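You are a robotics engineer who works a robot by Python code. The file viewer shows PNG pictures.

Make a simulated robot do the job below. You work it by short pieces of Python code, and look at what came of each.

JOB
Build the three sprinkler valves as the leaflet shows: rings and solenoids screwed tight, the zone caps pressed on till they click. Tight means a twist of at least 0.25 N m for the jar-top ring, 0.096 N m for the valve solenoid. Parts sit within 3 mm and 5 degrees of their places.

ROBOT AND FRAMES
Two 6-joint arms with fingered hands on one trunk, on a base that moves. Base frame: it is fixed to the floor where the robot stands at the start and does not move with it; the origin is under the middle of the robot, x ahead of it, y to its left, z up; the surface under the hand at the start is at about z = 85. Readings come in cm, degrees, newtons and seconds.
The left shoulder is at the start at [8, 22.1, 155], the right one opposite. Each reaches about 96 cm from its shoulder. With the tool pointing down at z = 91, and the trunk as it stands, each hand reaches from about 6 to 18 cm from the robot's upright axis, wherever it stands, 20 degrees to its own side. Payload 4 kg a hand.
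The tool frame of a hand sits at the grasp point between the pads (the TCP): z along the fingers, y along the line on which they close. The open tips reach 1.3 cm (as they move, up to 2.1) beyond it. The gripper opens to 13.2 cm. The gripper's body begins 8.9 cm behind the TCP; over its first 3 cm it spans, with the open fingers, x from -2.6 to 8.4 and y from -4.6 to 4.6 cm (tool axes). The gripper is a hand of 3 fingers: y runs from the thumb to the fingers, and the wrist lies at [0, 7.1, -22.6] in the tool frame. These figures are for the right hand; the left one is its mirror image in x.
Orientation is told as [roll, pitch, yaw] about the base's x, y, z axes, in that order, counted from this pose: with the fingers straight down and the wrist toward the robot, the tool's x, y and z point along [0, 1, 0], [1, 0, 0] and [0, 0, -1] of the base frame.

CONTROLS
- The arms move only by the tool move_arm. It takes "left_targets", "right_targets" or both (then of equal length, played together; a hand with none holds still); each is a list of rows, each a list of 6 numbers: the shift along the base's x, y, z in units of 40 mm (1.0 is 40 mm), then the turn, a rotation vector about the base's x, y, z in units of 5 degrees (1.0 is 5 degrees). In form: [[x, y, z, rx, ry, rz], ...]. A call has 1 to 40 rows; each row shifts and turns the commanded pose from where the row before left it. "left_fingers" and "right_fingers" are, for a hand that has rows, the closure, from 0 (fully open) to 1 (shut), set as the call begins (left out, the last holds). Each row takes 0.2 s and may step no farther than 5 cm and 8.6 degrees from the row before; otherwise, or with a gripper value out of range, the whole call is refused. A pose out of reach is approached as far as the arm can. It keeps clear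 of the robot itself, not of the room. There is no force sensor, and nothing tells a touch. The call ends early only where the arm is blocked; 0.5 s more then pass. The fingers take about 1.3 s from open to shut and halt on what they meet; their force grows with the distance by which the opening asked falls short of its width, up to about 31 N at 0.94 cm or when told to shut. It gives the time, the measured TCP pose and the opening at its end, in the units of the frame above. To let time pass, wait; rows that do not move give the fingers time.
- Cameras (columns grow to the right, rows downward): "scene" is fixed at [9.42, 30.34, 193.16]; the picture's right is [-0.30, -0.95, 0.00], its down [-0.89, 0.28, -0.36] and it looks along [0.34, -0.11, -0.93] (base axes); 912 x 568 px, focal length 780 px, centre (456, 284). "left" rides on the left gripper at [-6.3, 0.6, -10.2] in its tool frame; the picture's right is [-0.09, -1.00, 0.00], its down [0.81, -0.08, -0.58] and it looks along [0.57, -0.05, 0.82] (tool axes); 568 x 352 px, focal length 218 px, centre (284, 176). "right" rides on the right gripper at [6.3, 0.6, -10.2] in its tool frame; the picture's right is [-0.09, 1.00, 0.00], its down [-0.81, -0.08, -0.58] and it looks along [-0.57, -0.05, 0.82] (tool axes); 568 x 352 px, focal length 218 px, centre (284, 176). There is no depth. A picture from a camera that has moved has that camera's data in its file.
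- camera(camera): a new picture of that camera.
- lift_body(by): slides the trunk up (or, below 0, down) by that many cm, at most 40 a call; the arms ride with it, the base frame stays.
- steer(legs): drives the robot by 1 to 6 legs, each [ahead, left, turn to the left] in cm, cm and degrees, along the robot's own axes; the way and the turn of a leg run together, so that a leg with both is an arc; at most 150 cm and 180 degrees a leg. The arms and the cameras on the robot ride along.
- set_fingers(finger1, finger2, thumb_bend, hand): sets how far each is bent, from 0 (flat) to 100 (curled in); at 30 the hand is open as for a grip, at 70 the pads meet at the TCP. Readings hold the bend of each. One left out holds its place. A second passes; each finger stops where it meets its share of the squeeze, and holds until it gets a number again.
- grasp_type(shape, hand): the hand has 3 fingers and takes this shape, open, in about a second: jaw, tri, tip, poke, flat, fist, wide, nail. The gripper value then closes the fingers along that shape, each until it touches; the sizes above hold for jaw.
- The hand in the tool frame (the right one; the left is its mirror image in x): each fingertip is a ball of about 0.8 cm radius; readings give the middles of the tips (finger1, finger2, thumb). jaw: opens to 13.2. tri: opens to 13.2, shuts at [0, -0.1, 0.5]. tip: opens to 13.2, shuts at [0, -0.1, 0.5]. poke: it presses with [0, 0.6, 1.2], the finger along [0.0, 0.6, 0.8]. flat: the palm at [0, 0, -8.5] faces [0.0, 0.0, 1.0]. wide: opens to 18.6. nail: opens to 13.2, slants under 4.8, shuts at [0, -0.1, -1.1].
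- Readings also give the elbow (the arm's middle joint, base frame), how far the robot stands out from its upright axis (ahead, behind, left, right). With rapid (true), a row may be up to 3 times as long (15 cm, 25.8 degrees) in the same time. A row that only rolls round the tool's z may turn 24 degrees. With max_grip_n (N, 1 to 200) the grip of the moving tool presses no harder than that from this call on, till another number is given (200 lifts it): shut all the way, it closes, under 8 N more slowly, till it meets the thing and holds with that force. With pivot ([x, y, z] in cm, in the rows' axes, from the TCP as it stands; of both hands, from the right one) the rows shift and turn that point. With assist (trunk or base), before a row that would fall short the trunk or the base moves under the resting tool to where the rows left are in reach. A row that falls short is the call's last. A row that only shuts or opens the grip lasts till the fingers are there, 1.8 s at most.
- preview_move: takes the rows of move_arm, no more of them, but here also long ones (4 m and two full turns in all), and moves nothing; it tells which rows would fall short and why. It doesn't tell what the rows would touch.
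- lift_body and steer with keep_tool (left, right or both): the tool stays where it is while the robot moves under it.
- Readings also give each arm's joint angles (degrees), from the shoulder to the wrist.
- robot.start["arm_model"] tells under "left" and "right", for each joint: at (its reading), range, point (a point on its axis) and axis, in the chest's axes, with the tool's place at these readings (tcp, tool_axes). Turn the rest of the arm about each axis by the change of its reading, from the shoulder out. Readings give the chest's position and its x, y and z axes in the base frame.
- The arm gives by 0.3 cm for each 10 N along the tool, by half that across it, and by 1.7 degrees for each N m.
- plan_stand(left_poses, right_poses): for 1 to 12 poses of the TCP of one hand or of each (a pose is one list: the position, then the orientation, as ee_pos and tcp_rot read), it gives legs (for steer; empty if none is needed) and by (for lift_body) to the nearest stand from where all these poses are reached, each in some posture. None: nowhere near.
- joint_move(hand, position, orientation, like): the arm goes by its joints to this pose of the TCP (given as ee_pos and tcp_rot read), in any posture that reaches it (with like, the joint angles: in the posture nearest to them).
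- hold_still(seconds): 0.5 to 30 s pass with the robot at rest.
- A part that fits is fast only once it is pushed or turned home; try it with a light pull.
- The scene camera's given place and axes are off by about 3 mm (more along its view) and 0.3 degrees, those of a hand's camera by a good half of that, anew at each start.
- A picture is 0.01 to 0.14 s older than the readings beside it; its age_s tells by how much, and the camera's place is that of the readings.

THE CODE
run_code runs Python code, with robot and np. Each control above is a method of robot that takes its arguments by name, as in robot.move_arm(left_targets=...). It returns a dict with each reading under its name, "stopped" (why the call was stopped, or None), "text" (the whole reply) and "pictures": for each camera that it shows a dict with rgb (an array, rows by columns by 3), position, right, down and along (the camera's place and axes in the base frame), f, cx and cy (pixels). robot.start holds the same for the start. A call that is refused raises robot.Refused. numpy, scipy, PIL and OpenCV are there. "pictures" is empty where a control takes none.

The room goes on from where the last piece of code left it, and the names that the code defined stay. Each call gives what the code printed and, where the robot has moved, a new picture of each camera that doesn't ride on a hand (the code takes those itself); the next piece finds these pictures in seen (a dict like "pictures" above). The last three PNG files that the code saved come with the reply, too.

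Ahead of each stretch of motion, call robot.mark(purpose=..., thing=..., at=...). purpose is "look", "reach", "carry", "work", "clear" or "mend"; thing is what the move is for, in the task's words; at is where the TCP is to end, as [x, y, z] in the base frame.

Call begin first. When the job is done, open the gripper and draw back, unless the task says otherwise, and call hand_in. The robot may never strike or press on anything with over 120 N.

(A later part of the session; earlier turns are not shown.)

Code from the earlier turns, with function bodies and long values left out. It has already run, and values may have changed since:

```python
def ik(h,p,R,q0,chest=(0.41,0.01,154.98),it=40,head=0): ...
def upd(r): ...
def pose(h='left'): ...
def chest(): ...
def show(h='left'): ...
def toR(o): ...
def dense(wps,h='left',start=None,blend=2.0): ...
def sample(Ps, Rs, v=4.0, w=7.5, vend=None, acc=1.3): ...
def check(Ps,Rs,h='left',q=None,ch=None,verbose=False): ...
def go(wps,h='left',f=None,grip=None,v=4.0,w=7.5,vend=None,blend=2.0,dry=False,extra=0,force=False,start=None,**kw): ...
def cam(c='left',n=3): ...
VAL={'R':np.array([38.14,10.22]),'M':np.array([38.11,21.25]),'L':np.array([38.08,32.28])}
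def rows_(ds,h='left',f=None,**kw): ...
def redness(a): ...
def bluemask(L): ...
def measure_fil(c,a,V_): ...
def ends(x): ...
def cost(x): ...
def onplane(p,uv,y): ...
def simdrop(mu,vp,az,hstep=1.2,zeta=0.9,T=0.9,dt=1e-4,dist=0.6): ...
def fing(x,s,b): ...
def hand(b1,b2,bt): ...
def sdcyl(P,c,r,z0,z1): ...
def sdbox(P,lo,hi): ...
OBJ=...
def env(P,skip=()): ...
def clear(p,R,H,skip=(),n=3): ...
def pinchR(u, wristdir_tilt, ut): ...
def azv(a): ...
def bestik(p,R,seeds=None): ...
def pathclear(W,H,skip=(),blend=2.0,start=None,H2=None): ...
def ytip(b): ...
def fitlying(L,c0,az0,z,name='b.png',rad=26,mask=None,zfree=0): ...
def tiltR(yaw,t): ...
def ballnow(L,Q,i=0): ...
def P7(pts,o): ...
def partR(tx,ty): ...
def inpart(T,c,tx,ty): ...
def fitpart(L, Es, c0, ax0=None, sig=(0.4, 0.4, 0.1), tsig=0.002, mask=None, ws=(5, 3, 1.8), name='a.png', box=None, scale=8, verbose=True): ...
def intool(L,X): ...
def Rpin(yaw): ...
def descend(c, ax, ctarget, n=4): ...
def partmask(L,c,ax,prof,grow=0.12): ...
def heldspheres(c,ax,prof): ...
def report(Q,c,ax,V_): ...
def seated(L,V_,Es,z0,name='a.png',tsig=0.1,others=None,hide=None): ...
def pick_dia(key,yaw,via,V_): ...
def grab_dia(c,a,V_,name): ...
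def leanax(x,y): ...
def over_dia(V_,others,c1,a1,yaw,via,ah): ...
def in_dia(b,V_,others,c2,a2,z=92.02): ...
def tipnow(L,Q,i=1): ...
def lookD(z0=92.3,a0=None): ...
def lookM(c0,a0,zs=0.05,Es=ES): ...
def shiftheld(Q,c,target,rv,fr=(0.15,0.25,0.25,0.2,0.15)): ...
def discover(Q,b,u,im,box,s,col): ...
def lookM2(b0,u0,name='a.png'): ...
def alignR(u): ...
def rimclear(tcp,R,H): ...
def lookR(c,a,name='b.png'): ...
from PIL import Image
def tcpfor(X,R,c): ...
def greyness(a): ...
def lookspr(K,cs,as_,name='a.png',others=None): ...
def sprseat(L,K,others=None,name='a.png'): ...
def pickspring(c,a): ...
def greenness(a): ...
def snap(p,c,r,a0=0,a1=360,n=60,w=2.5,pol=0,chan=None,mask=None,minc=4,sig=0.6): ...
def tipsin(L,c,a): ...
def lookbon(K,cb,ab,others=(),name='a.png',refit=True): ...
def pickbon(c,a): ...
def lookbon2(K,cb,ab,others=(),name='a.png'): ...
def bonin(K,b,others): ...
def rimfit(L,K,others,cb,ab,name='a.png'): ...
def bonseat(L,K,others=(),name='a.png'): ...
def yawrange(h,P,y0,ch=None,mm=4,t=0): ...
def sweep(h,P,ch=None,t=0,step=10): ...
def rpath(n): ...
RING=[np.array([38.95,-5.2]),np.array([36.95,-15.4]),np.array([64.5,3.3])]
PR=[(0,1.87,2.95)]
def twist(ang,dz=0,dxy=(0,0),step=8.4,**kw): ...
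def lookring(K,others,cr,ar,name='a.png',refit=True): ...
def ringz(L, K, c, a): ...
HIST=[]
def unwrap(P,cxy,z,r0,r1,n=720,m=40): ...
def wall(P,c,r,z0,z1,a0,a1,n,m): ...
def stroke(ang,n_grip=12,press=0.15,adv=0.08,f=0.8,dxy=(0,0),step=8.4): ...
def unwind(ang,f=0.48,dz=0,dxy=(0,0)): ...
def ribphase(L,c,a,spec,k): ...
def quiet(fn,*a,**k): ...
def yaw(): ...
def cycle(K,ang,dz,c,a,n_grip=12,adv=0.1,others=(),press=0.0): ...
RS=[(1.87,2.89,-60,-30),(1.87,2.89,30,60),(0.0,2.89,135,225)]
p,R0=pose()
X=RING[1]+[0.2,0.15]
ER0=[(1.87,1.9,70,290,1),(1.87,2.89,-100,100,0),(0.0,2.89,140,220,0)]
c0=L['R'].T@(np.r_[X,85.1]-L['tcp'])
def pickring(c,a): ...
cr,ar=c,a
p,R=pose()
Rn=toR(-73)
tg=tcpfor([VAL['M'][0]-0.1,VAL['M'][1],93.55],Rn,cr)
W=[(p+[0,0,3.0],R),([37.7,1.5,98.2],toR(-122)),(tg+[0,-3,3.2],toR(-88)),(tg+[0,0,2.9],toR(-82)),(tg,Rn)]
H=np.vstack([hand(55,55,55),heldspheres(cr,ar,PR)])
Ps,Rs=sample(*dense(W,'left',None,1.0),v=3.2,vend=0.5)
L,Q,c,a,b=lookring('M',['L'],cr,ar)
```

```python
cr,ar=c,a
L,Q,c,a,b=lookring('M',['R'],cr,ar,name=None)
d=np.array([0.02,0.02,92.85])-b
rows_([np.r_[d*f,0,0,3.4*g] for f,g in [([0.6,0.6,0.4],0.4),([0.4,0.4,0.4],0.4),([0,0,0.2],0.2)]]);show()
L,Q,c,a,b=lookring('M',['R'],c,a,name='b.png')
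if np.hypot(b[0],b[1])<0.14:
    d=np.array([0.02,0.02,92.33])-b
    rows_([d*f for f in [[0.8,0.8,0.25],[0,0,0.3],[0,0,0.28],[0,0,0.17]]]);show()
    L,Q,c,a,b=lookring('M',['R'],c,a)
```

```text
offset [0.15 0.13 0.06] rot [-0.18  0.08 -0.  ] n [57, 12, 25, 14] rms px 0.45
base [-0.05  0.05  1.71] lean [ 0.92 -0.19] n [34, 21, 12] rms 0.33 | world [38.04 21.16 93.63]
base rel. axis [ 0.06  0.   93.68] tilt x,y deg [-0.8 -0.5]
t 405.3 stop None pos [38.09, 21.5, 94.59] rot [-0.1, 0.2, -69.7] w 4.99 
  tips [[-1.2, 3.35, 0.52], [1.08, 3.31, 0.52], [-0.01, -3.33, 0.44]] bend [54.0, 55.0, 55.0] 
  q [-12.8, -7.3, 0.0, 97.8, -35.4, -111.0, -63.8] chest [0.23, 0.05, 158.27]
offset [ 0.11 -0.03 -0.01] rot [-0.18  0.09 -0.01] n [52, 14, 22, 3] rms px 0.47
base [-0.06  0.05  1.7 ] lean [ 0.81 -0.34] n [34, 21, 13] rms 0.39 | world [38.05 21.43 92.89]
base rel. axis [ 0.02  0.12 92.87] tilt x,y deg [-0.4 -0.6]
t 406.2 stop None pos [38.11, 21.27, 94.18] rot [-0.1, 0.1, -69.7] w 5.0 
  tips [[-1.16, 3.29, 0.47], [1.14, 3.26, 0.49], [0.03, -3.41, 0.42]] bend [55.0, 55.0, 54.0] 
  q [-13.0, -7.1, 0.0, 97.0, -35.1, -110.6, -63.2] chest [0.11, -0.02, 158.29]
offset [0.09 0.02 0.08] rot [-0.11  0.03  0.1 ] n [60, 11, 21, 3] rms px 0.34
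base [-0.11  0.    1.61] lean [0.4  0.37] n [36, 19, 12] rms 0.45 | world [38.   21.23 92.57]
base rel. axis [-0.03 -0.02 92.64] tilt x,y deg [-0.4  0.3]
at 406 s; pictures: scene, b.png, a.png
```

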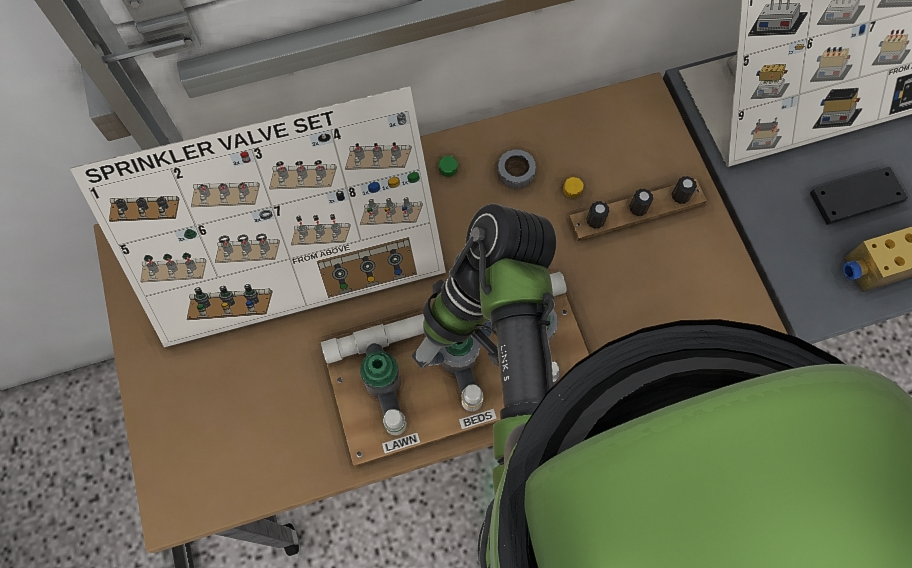

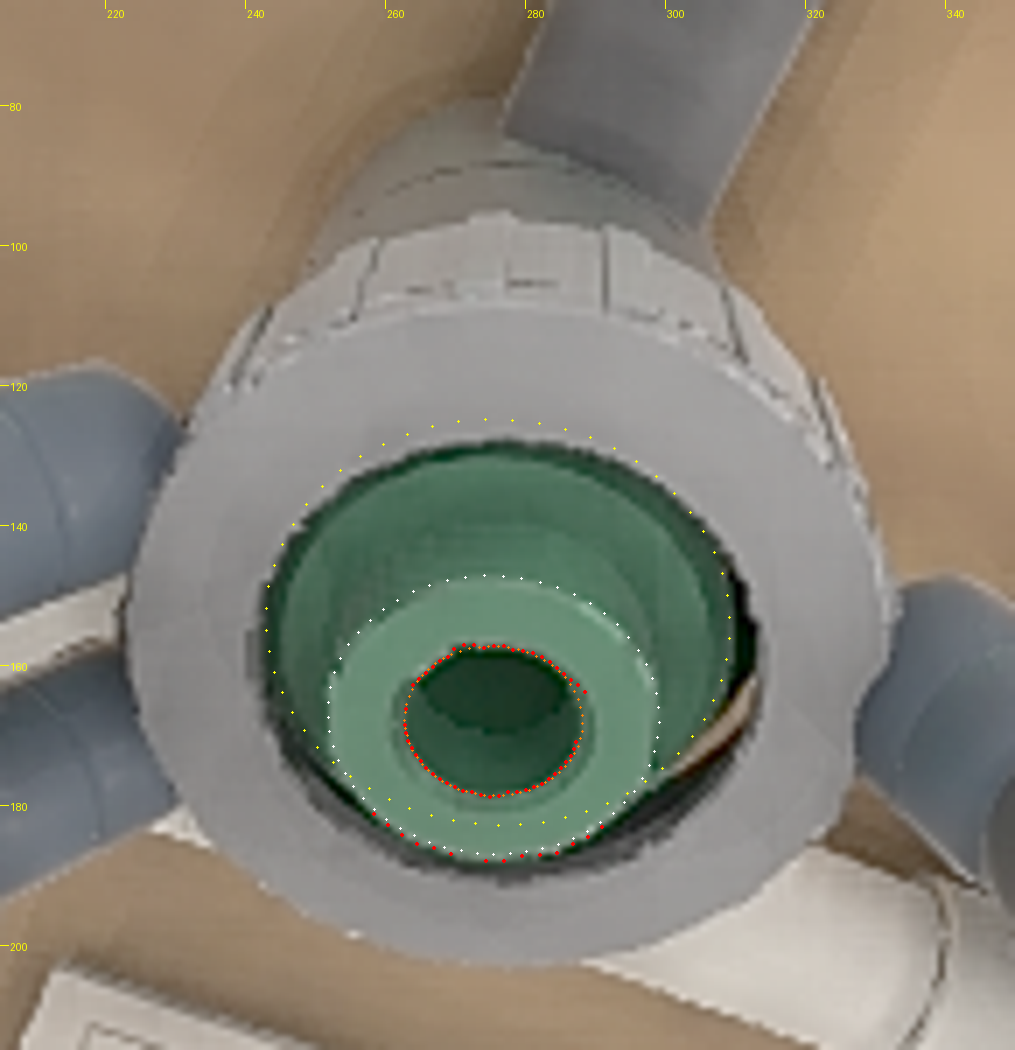

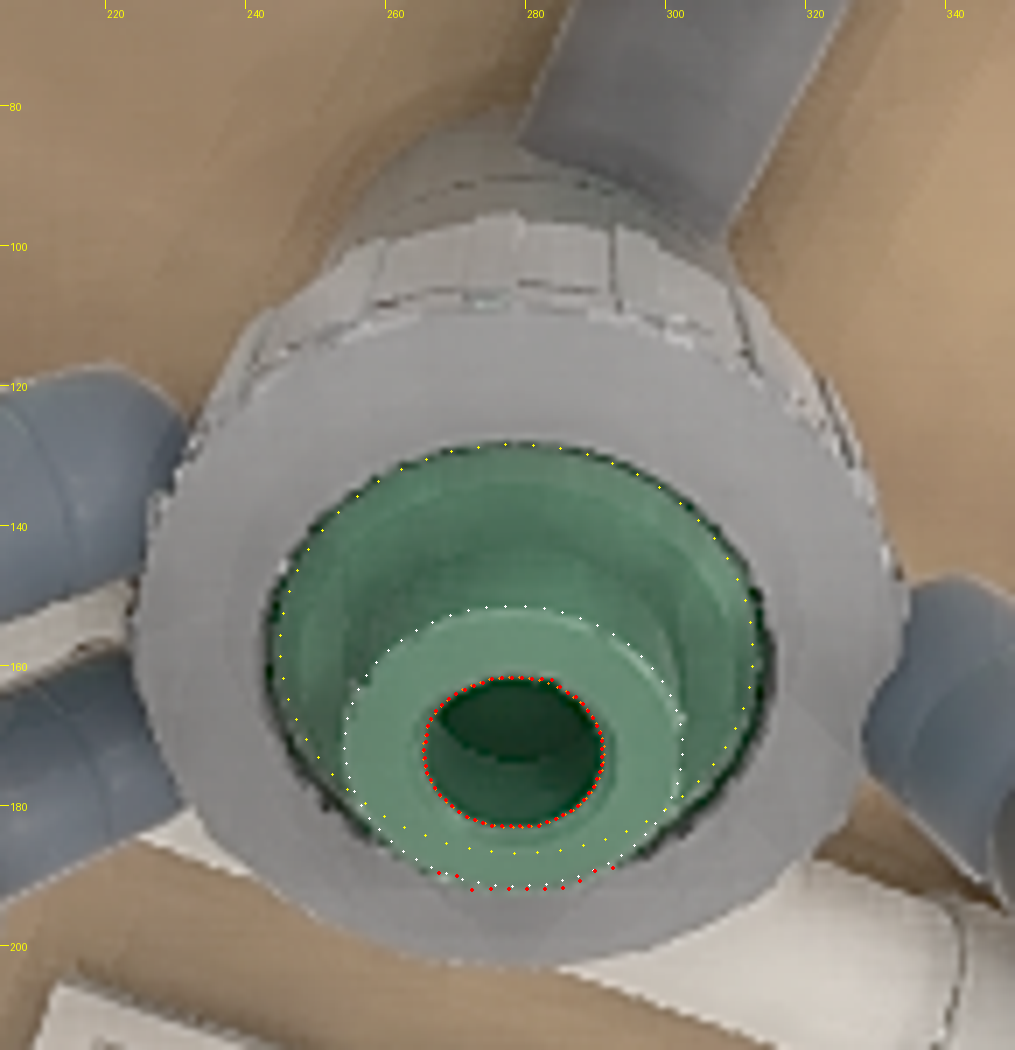

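```python
robot.mark(purpose="work",thing="screw the second jar-top ring tight",at=[38.1,21.25,93.2])
y0=yaw();twist(-103,dz=-0.09);show();print('lag',103-(y0-yaw())%360)
L,Q,c,a,b=lookring('M',[],c,a,name=None)
c,a,b,lag,slip=cycle('M',103,0.2,[c[0],c[1],1.6],a,others=['R'],adv=0.086)
```

```text
t 409.6 stop None pos [38.0, 21.18, 94.12] rot [0.2, 0.0, -172.7] w 5.03 
  tips [[-1.16, 3.29, 0.47], [1.14, 3.26, 0.49], [0.09, -3.44, 0.29]] bend [55.0, 55.0, 54.0] 
  q [-4.1, -22.6, 0.0, 109.6, -9.6, -47.8, -164.6] chest [0.11, -0.04, 158.28]
lag 2.842170943040401e-14
offset [ 0.14  0.01 -0.01] rot [ 0.03 -0.01  0.01] n [57, 9] rms px 0.36
base [-0.09  0.01  1.6 ] lean [ 0.14 -0.08] n [32, 21, 13] rms 0.47 | world [37.98 21.27 92.52]
base rel. axis [ 0.02  0.04 92.51] tilt x,y deg [-0.1  0.3]
t  y0 -69.7 y1 -172.59999999999997 lag 0.1 slip 0.5 (5.1, 0.021) (5.6, 0.027) | c0 [-0.17  0.02  1.6 ] c1 [-0.08  0.05  1.55] b0 [ 0.01 -0.01 92.51] b1 [ 0.07 -0.07 92.25] chest [  0.13  -0.11 158.2 ] tips x [-1.2   1.14  0.03]
at 416 s; pictures: scene, b.png, a.png
```

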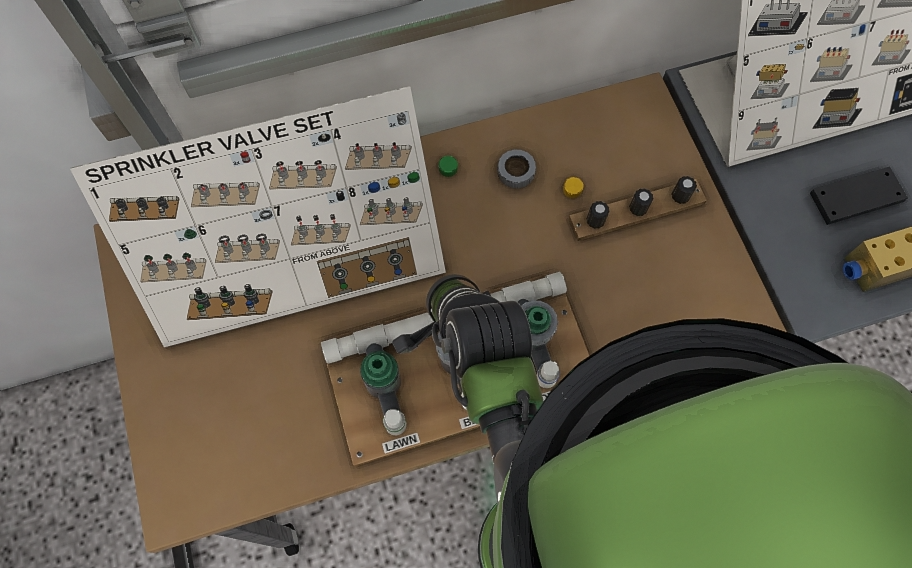

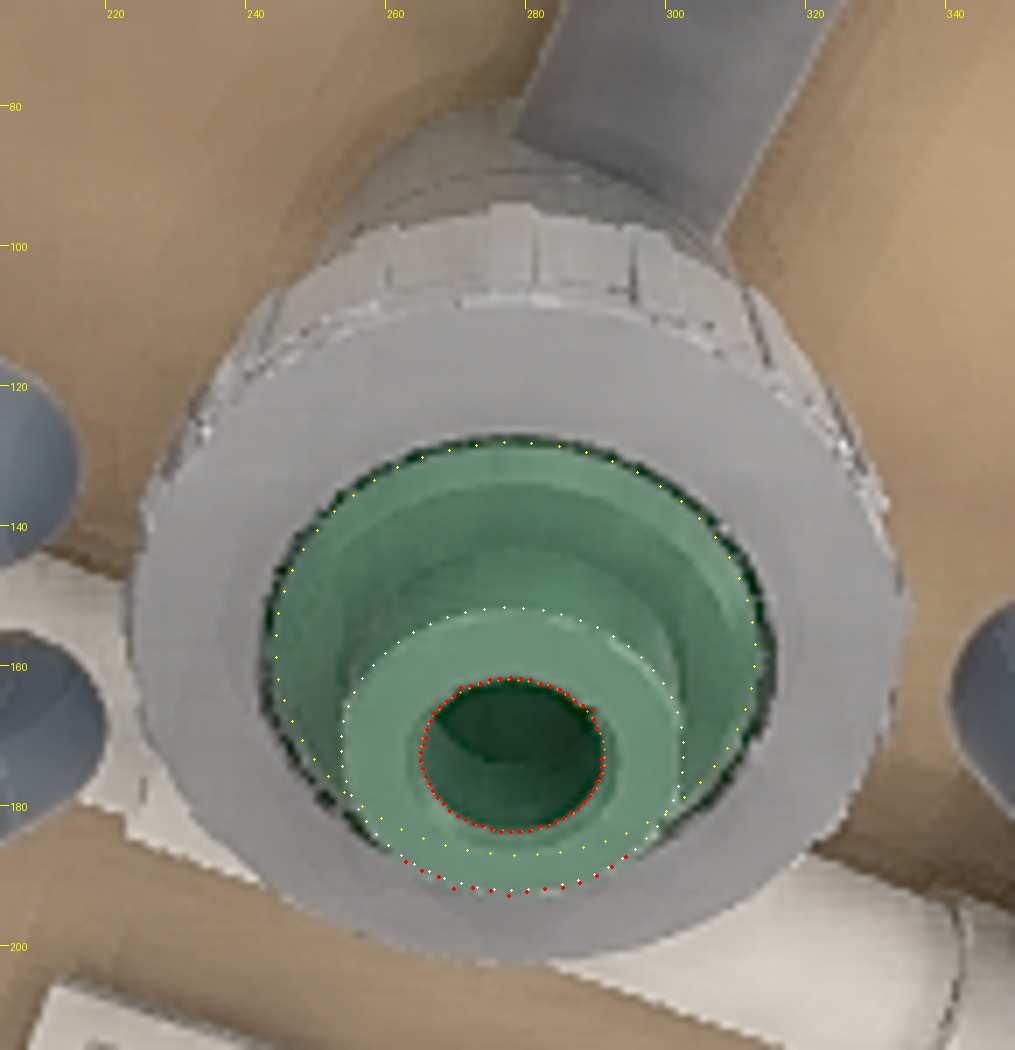

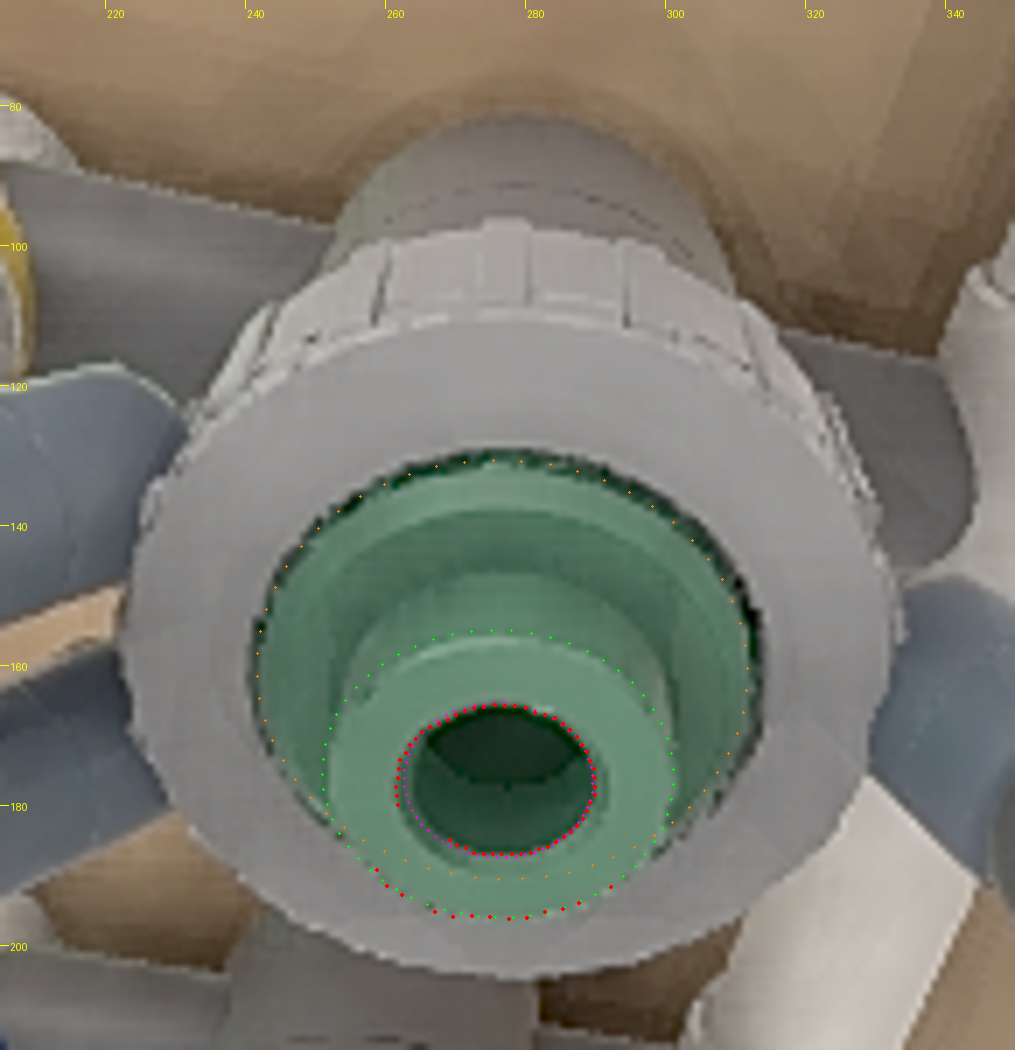

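```python
def cycle(K,ang,dz,c,a,n_grip=12,adv=0.086,others=(),dxy=(0,0),back=None,f=0.8):
    unwind(ang if back is None else back,dz=dz,dxy=dxy);y0=yaw()
    L0,Q0,c0,a0,b0=quiet(lookring,K,list(others),c,a,name='b.png');ph0=ribphase(L0,c0,a0,RS,18)
    stroke(ang,n_grip=n_grip,press=0,adv=adv,f=f);y1=yaw()
    L1,Q1,c1,a1,b1=quiet(lookring,K,[],c0,a0,name='a.png');ph1=ribphase(L1,c1,a1,RS,18)
    slip=(ph1[0]-ph0[0]+10)%20-10;lag=ang-(y0-y1)%360
    print('y0',round(y0,1),'y1',round(y1,1),'lag',round(lag,2),'slip',round(slip,1),ph0,'| c0',c0,'c1',c1,'z',b0[2].round(2),b1[2].round(2),'chest',chest())
    HIST.extend([L0,L1]);return c1,a1,b1,lag,slip
ER=[(1.87,1.9,100,260,1),(1.87,2.89,-100,-35,0),(1.87,2.89,35,100,0),(0.0,2.89,140,220,0)]
for i in range(8):
    c,a,b,lag,slip=cycle('M',103,0.0,[c[0],c[1],1.58],a,others=['R'],dxy=(-0.08,-0.03) if i==0 else (0,0))
    if lag>0.55 or abs(slip)>2.5:break
```

```text
y0 -69.6 y1 -172.6 lag 0.0 slip 0.9 (2.4, 0.023) | c0 [-0.05  0.05  1.65] c1 [-0.03 -0.    1.57] z 92.43 92.24 chest [  0.23  -0.07 158.25]
y0 -69.7 y1 -172.6 lag 0.1 slip 0.8 (0.2, 0.021) | c0 [-0.01  0.02  1.58] c1 [-0.01  0.    1.52] z 92.3 92.22 chest [  0.27  -0.02 158.24]
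y0 -69.6 y1 -172.6 lag 0.0 slip 1.2 (-2.2, 0.014) | c0 [ 0.09 -0.01  1.48] c1 [ 0.1  -0.04  1.43] z 92.22 92.07 chest [  0.21   0.08 158.24]
y0 -69.6 y1 -172.4 lag 0.2 slip 0.3 (-4.5, 0.017) | c0 [-0.06  0.05  1.47] c1 [-0.07 -0.02  1.4 ] z 92.15 91.99 chest [  0.14  -0.12 158.32]
y0 -69.5 y1 -172.4 lag 0.1 slip -0.8 (-6.2, 0.021) | c0 [-0.02  0.05  1.46] c1 [ 0.03 -0.01  1.37] z 91.99 91.92 chest [  0.28  -0.06 158.34]
y0 -69.5 y1 -172.1 lag 0.4 slip 0.5 (9.9, 0.023) | c0 [-0.04  0.07  1.45] c1 [-0.04  0.01  1.33] z 91.88 91.9 chest [  0.29  -0.07 158.34]
y0 -69.7 y1 -172.2 lag 0.5 slip 0.2 (8.2, 0.025) | c0 [-0.08  0.02  1.39] c1 [-0.02 -0.01  1.32] z 91.86 91.75 chest [  0.32  -0.07 158.34]
y0 -69.5 y1 -172.2 lag 0.3 slip 0.4 (6.3, 0.02) | c0 [-0.01  0.03  1.4 ] c1 [ 0.01 -0.01  1.29] z 91.76 91.66 chest [  0.26  -0.07 158.34]
at 474 s; pictures: scene, b.png, a.png
```

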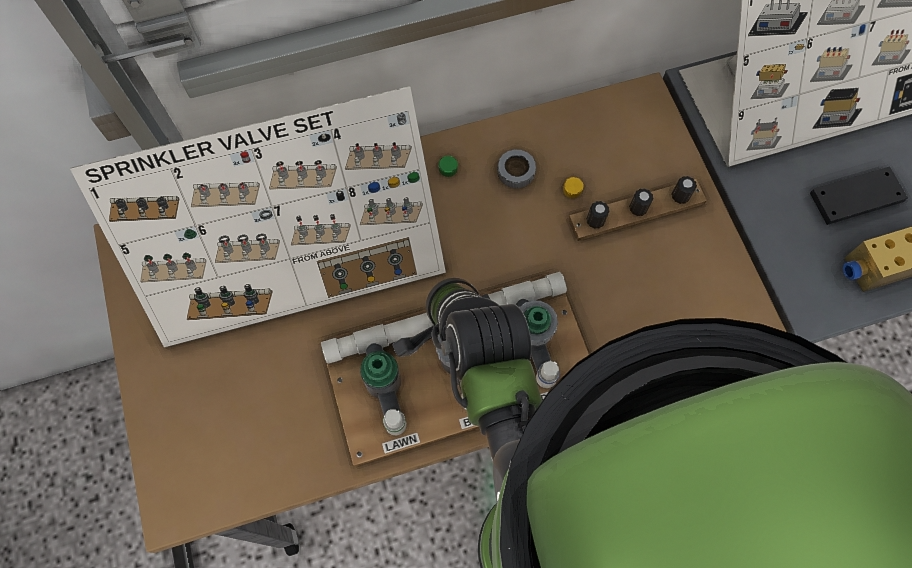

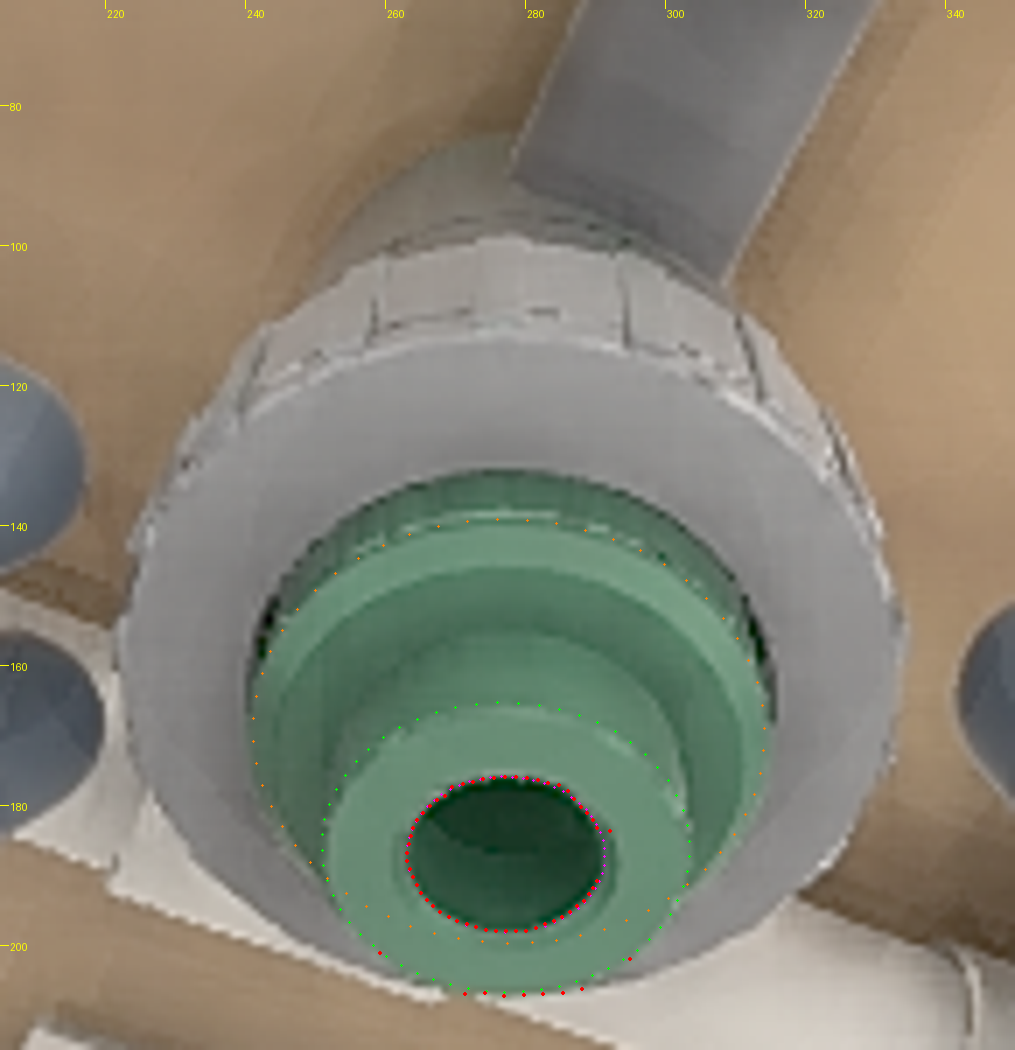

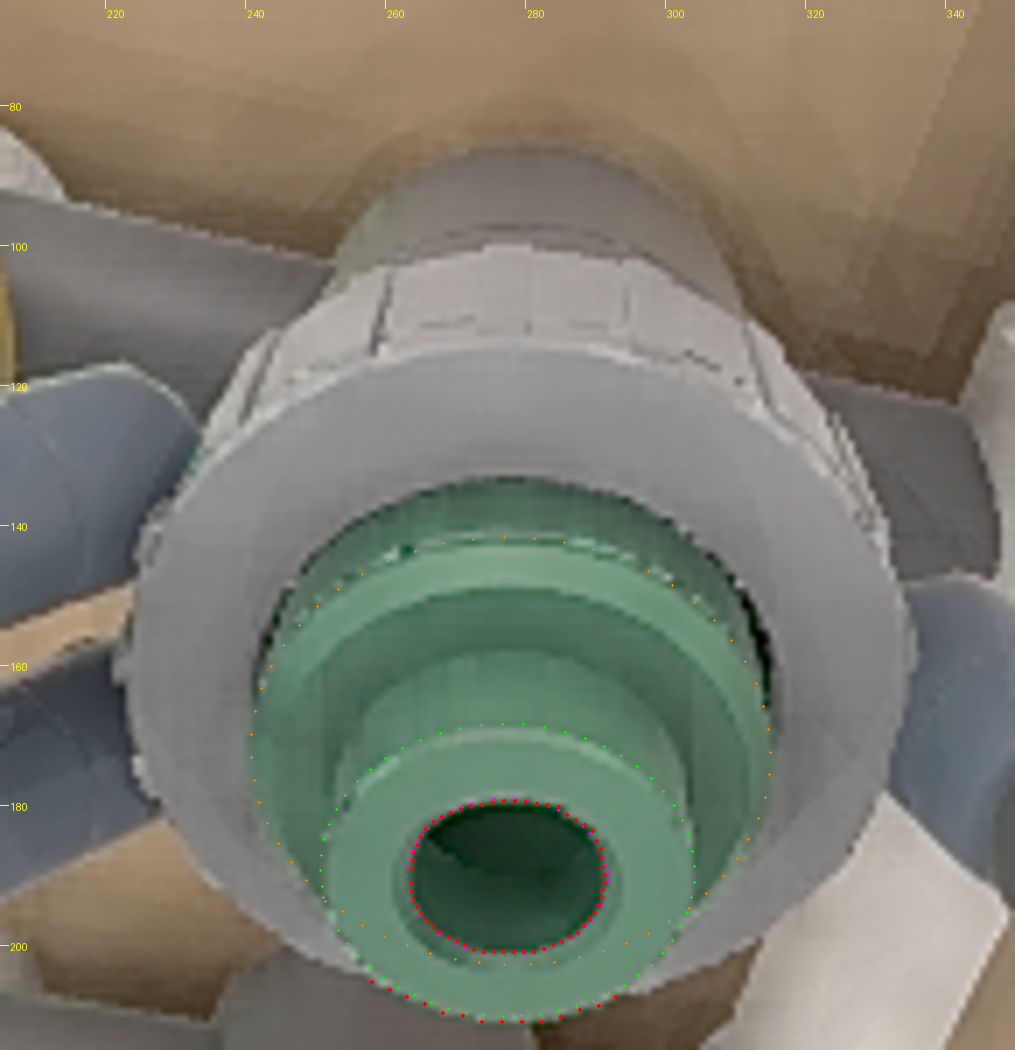

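```python
def finish(K,c,a,others,dz=0.2,first=55,n_grip=20,back=103):
    unwind(back,dz=dz);y0=yaw()
    L0,Q0,c0,a0,b0=quiet(lookring,K,list(others),c,a,name='b.png');ph0=ribphase(L0,c0,a0,RS,18)
    stroke(first,n_grip=n_grip,press=0,adv=0.04,f=0.9);tot=first
    while True:
        lag=tot-(y0-yaw())%360
        L1,Q1,c1,a1,b1=quiet(lookring,K,[],c0,a0,name='a.png');ph1=ribphase(L1,c1,a1,RS,18)
        print('turned',tot,'lag',round(lag,2),'slip',round((ph1[0]-ph0[0]+10)%20-10,1),'z',b0[2].round(2),b1[2].round(2),c1,chest())
        if lag>0.95 or tot+16>back:break
        twist(-16,dz=-0.01);tot+=16
    return c1,a1,lag,tot
c,a,lag,tot=finish('M',[c[0],c[1],1.55],a,['R']);show()
```

```text
turned 55 lag -0.1 slip 0.7 z 91.67 91.57 [-0.06  0.09  1.48] [  0.3   -0.   158.34]
turned 71 lag -0.0 slip 1.6 z 91.67 91.57 [-0.05  0.1   1.48] [  0.15  -0.03 158.17]
turned 87 lag 1.1 slip 5.4 z 91.67 91.55 [-0.12  0.05  1.49] [  0.15  -0.08 158.17]
t 481.0 stop None pos [38.23, 21.17, 93.1] rot [0.5, -0.1, -155.2] w 4.9 
  tips [[-1.19, 3.26, 0.47], [1.23, 3.15, 0.49], [-0.05, -3.32, 0.31]] bend [55.0, 56.0, 55.0] 
  q [-8.9, -21.2, 0.0, 107.1, -25.9, -53.7, -136.7] chest [0.15, -0.08, 158.17]
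at 481 s; pictures: scene, b.png, a.png
```

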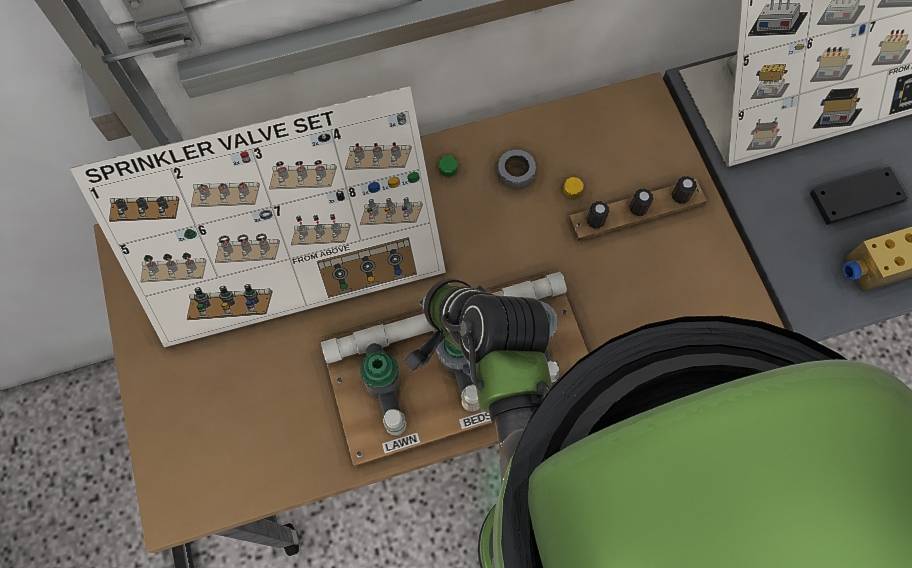

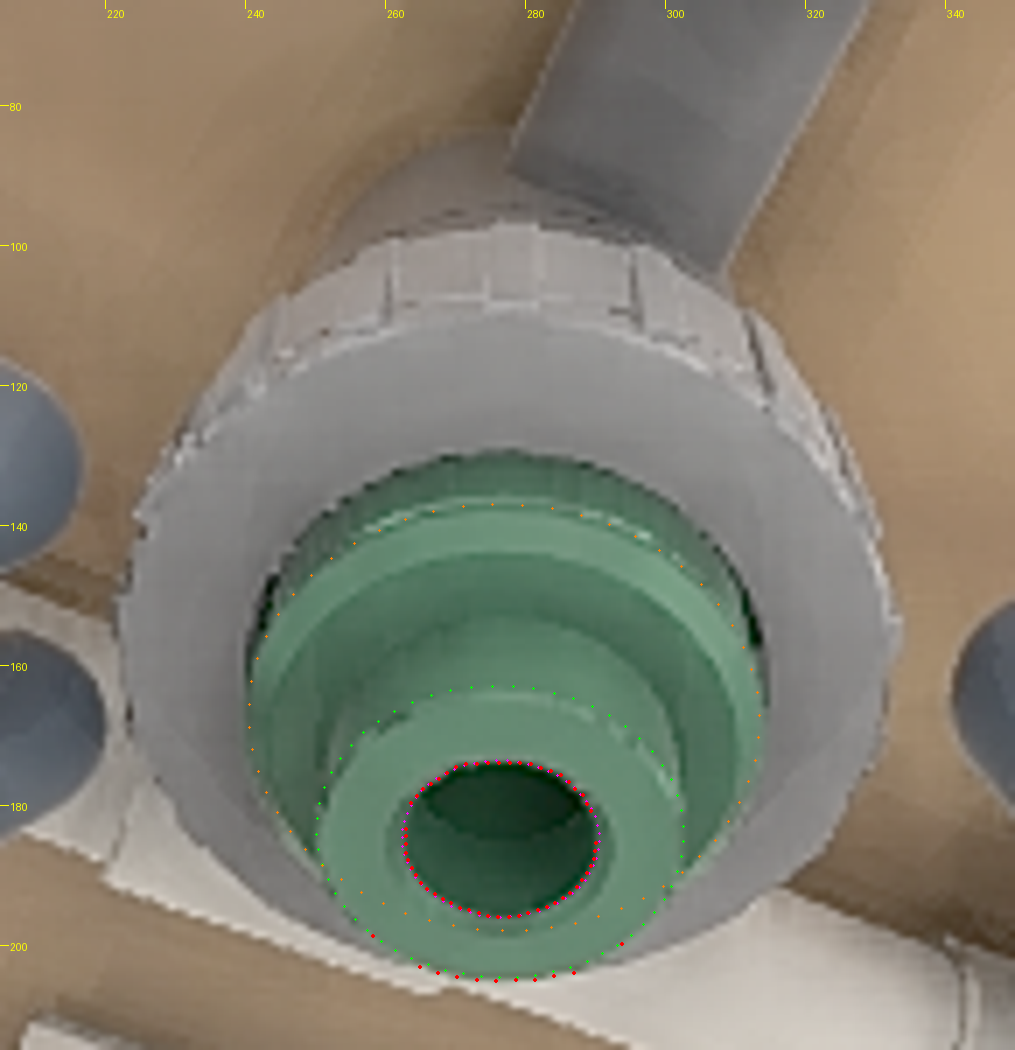

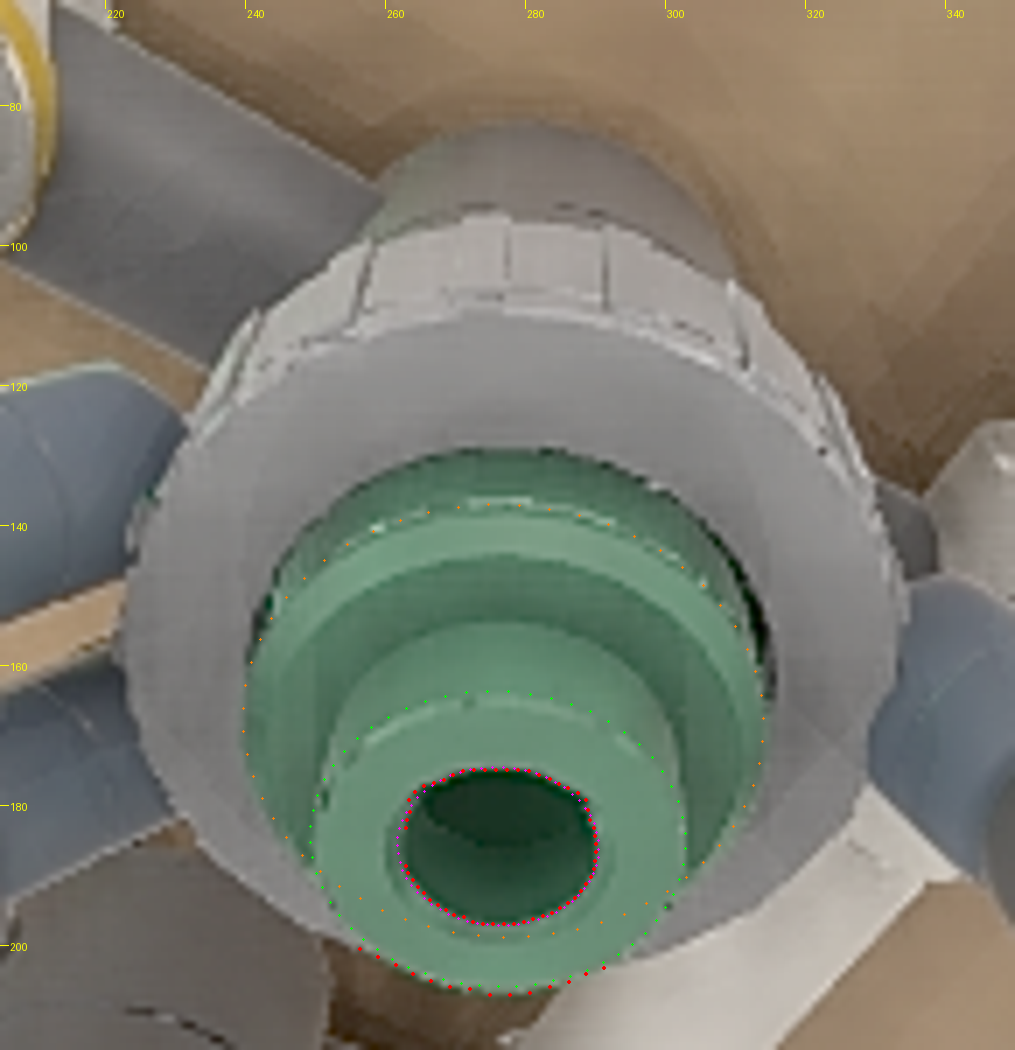

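```python
L0=cam(n=8);ph0=ribphase(L0,c,a,RS,18);y0=yaw()
rows_([(0,0,0,0,0,-2),(0,0,0,0,0,-3),(0,0,0,0,0,-1)]);show()
L,Q,c,a,b=lookring('M',[],c,a,name=None);ph1=ribphase(L,c,a,RS,18)
print('hand turned',y0-yaw(),'lag',1.1+6-(y0-yaw()),'slip',(ph1[0]-ph0[0]+10)%20-10)
# plan for the far ring
for dz in (0,-3,-5,-7):
    ch=chest()+[0,0,dz]
    for y in (-150,-165,-180):
        q,e=ik('left',np.array([64.6,3.4,86.9]),toR(y),np.array([-22,30,30,-30,-40,-120.]),ch,it=100);print(dz,y,q.round(),round(e,2))
```

```text
t 481.9 stop None pos [38.22, 21.12, 93.11] rot [0.4, 0.2, -161.0] w 4.87 
  tips [[-1.19, 3.26, 0.47], [1.28, 3.11, 0.45], [-0.05, -3.32, 0.31]] bend [55.0, 56.0, 55.0] 
  q [-7.6, -21.7, 0.0, 107.4, -21.6, -50.5, -144.7] chest [0.1, -0.08, 158.17]
offset [-0.   -0.02  0.03] rot [ 0.02  0.01 -0.  ] n [59, 10] rms px 0.56
base [-0.17  0.04  1.48] lean [0.32 0.35] n [26, 4, 5, 13] rms 0.44 | world [38.14 21.26 91.63]
base rel. axis [ 0.02 -0.   91.65] tilt x,y deg [-0.1  0.7]
hand turned 5.80000000000004 lag 1.2999999999999599 slip 4.300000000000001
0 -150 [-24.  48.   2. -54. -36. -87.] 2.63
0 -165 [-22.  49.   2. -59. -24. -93.] 1.14
0 -180 [ -20.   42.   12.  -41.  -20. -125.] 0.04
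-3 -150 [-24.  40.  22. -46. -46. -98.] 0.0
-3 -165 [ -22.   34.   34.  -37.  -40. -120.] 0.0
-3 -180 [ -20.   31.   39.  -24.  -34. -144.] 0.0
-5 -150 [ -24.   35.   36.  -41.  -52. -106.] 0.0
-5 -165 [ -22.   31.   43.  -33.  -45. -125.] 0.01
-5 -180 [ -20.   28.   47.  -21.  -39. -147.] 0.0
-7 -150 [ -24.   32.   44.  -38.  -56. -110.] 0.01
-7 -165 [ -22.   29.   49.  -31.  -49. -128.] 0.0
-7 -180 [ -20.   27.   53.  -19.  -43. -150.] 0.0
at 482 s; pictures: scene
```

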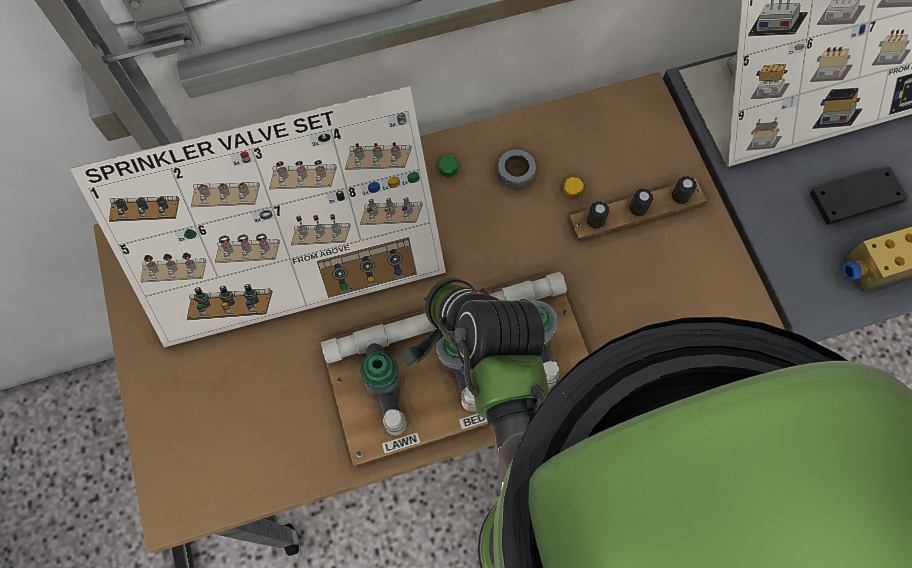

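```python
OBJ['vM']=(OBJ['vM'][0],[(3.0,93.5),(1.8,94.3),(1.2,95.5)])
robot.mark(purpose="clear",thing="second jar-top ring",at=[38.2,21.2,97.9])
rows_([(0,0,0)],f=0.48);show()
p,R0=pose();R=toR(-165);X=RING[2]+[0.1,0.1];tg=np.r_[X,85.1+1.78]
W=[(p+[0,0,5.0],R0),([46,15,98.2],R),(tg+[-3,1.5,6],R),(tg+[0,0,3.4],R)]
pathclear(W,hand(49,49,49),blend=1.5);print(clear(tg,R,hand(49,49,49),n=4))
Ps,Rs=sample(*dense(W,'left',None,1.5),v=3.5,vend=0.8);print(check(Ps,Rs))
robot.mark(purpose="reach",thing="third jar-top ring",at=[float(x) for x in tg])
go(W,v=3.5,vend=0.8,blend=1.5);show()
L=cam(n=8)
c0=L['R'].T@(np.r_[X,85.1]-L['tcp'])
c,a=fitpart(L,ER0,c0,sig=(0.3,0.3,0.08),ws=(5,3,1.5),name='a.png')
Image.fromarray(np.clip(L['rgb'],0,255).astype(np.uint8)).resize((1136,704)).save('b.png');Lfar=L
```

```text
t 483.1 stop None pos [38.0, 21.26, 92.98] rot [0.2, 0.2, -162.4] w 6.87 
  tips [[-1.24, 4.26, 0.63], [1.19, 4.2, 0.52], [0.03, -4.37, 0.38]] bend [49.0, 49.0, 49.0] 
  q [-7.2, -22.0, 0.0, 107.5, -20.6, -49.8, -146.7] chest [0.19, 0.08, 158.23]
closest ((0.23, 'spM', 13), array([38. , 21.3, 93. ]))
[(0.08, 'table', 13), (0.39, 'ring1', 15), (3.09, 'capY', 17), (5.88, 'rack', 19)]
(np.float64(22.8), np.float64(0.0), array([ -22.,   33.,   35.,  -37.,  -41., -120.]))
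t 486.5 stop None pos [64.65, 3.38, 90.29] rot [-0.3, -0.1, -164.9] w 6.87 
  tips [[-1.24, 4.26, 0.63], [1.19, 4.2, 0.52], [0.03, -4.37, 0.38]] bend [49.0, 49.0, 49.0] 
  q [-22.5, 31.8, 0.0, 37.8, -36.1, -42.2, -121.1] chest [0.34, -0.1, 158.25]
base [ 0.18 -0.1   5.11] lean [ 0.33 -0.11] n [36, 31, 11] rms 0.39 | world [64.78  3.25 85.17]
at 487 s; pictures: scene, a.png, b.png
```

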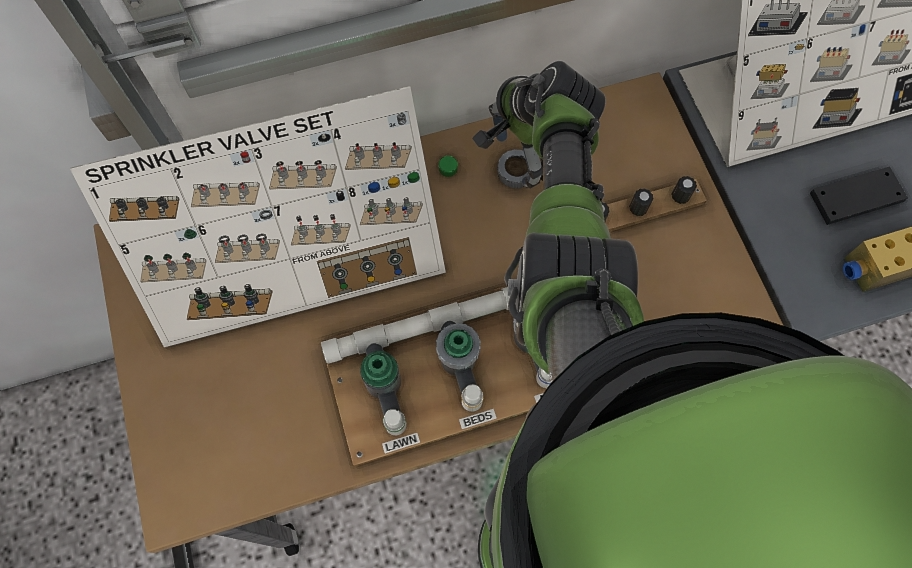

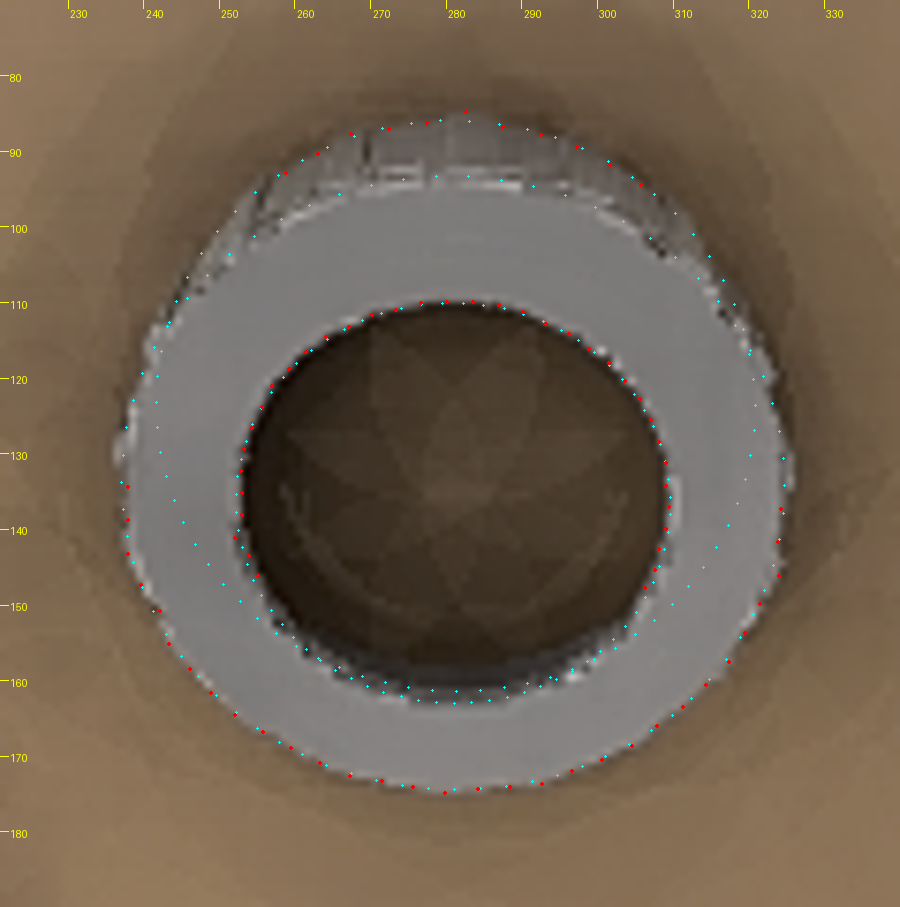

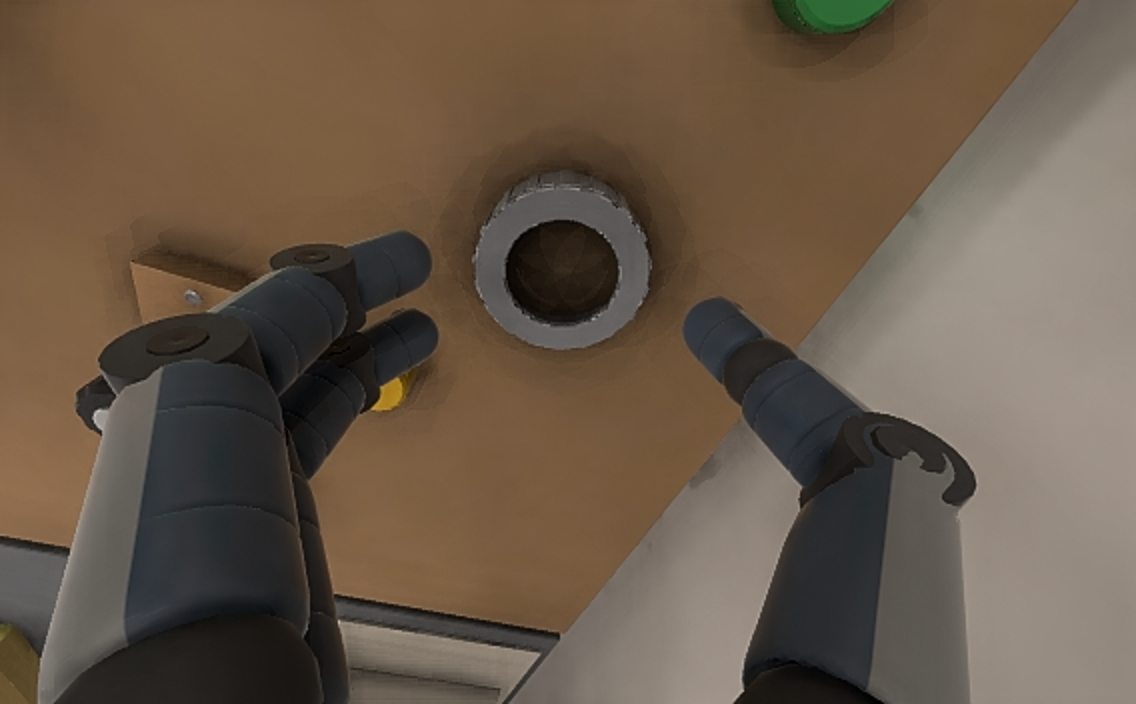

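```python
upd(robot.lift_body(by=-3.3));show()
TR=[0,0.03,1.8];L=cam(n=6)
c,a=fitpart(L,ER0,[c[0],c[1],1.8],sig=(0.2,0.2,0.1),ws=(4,2,1.5),name='b.png')
if np.hypot(c[0]-TR[0],c[1]-TR[1])<0.35 and 1.6<c[2]<1.95:
    p,R=pose();d=R@(c-TR)*0.8;d[2]=0
    rows_([d],f=0.8,max_grip_n=12);show()
    L=cam(n=6)
    c,a=fitpart(L,ER0,[0,0.03,c[2]],sig=(0.2,0.2,0.05),tsig=0.02,ws=(3,2,1.5),name='a.png');tipsin(L,c,a)
```

```text
t 487.5 stop None pos [64.84, 3.32, 87.09] rot [-0.3, -0.1, -164.9] w 6.87 
  tips [[-1.24, 4.26, 0.63], [1.19, 4.2, 0.52], [0.03, -4.37, 0.38]] bend [49.0, 49.0, 49.0] 
  q [-22.5, 31.8, 0.0, 38.0, -36.0, -42.2, -121.2] chest [0.4, -0.09, 154.91]
base [ 0.12 -0.04  1.88] lean [ 0.31 -0.11] n [35, 32, 11] rms 0.46 | world [64.91  3.23 85.21]
t 488.2 stop None pos [64.9, 3.26, 87.08] rot [-0.2, -0.1, -164.9] w 4.7 
  tips [[-1.24, 3.33, 0.59], [1.24, 3.33, 0.61], [-0.02, -3.46, 0.51]] bend [55.0, 55.0, 56.0] 
  q [-22.5, 32.3, 0.0, 37.2, -36.2, -42.0, -120.9] chest [0.35, -0.09, 154.92]
base [ 0.04 -0.07  1.92] lean [ 0.53 -0.04] n [34, 23, 12] rms 0.4 | world [64.97  3.25 85.16]
tips r,h [(3.62, 1.34), (3.61, 1.3), (3.39, 1.41)]
at 488 s; pictures: scene, b.png, a.png
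```

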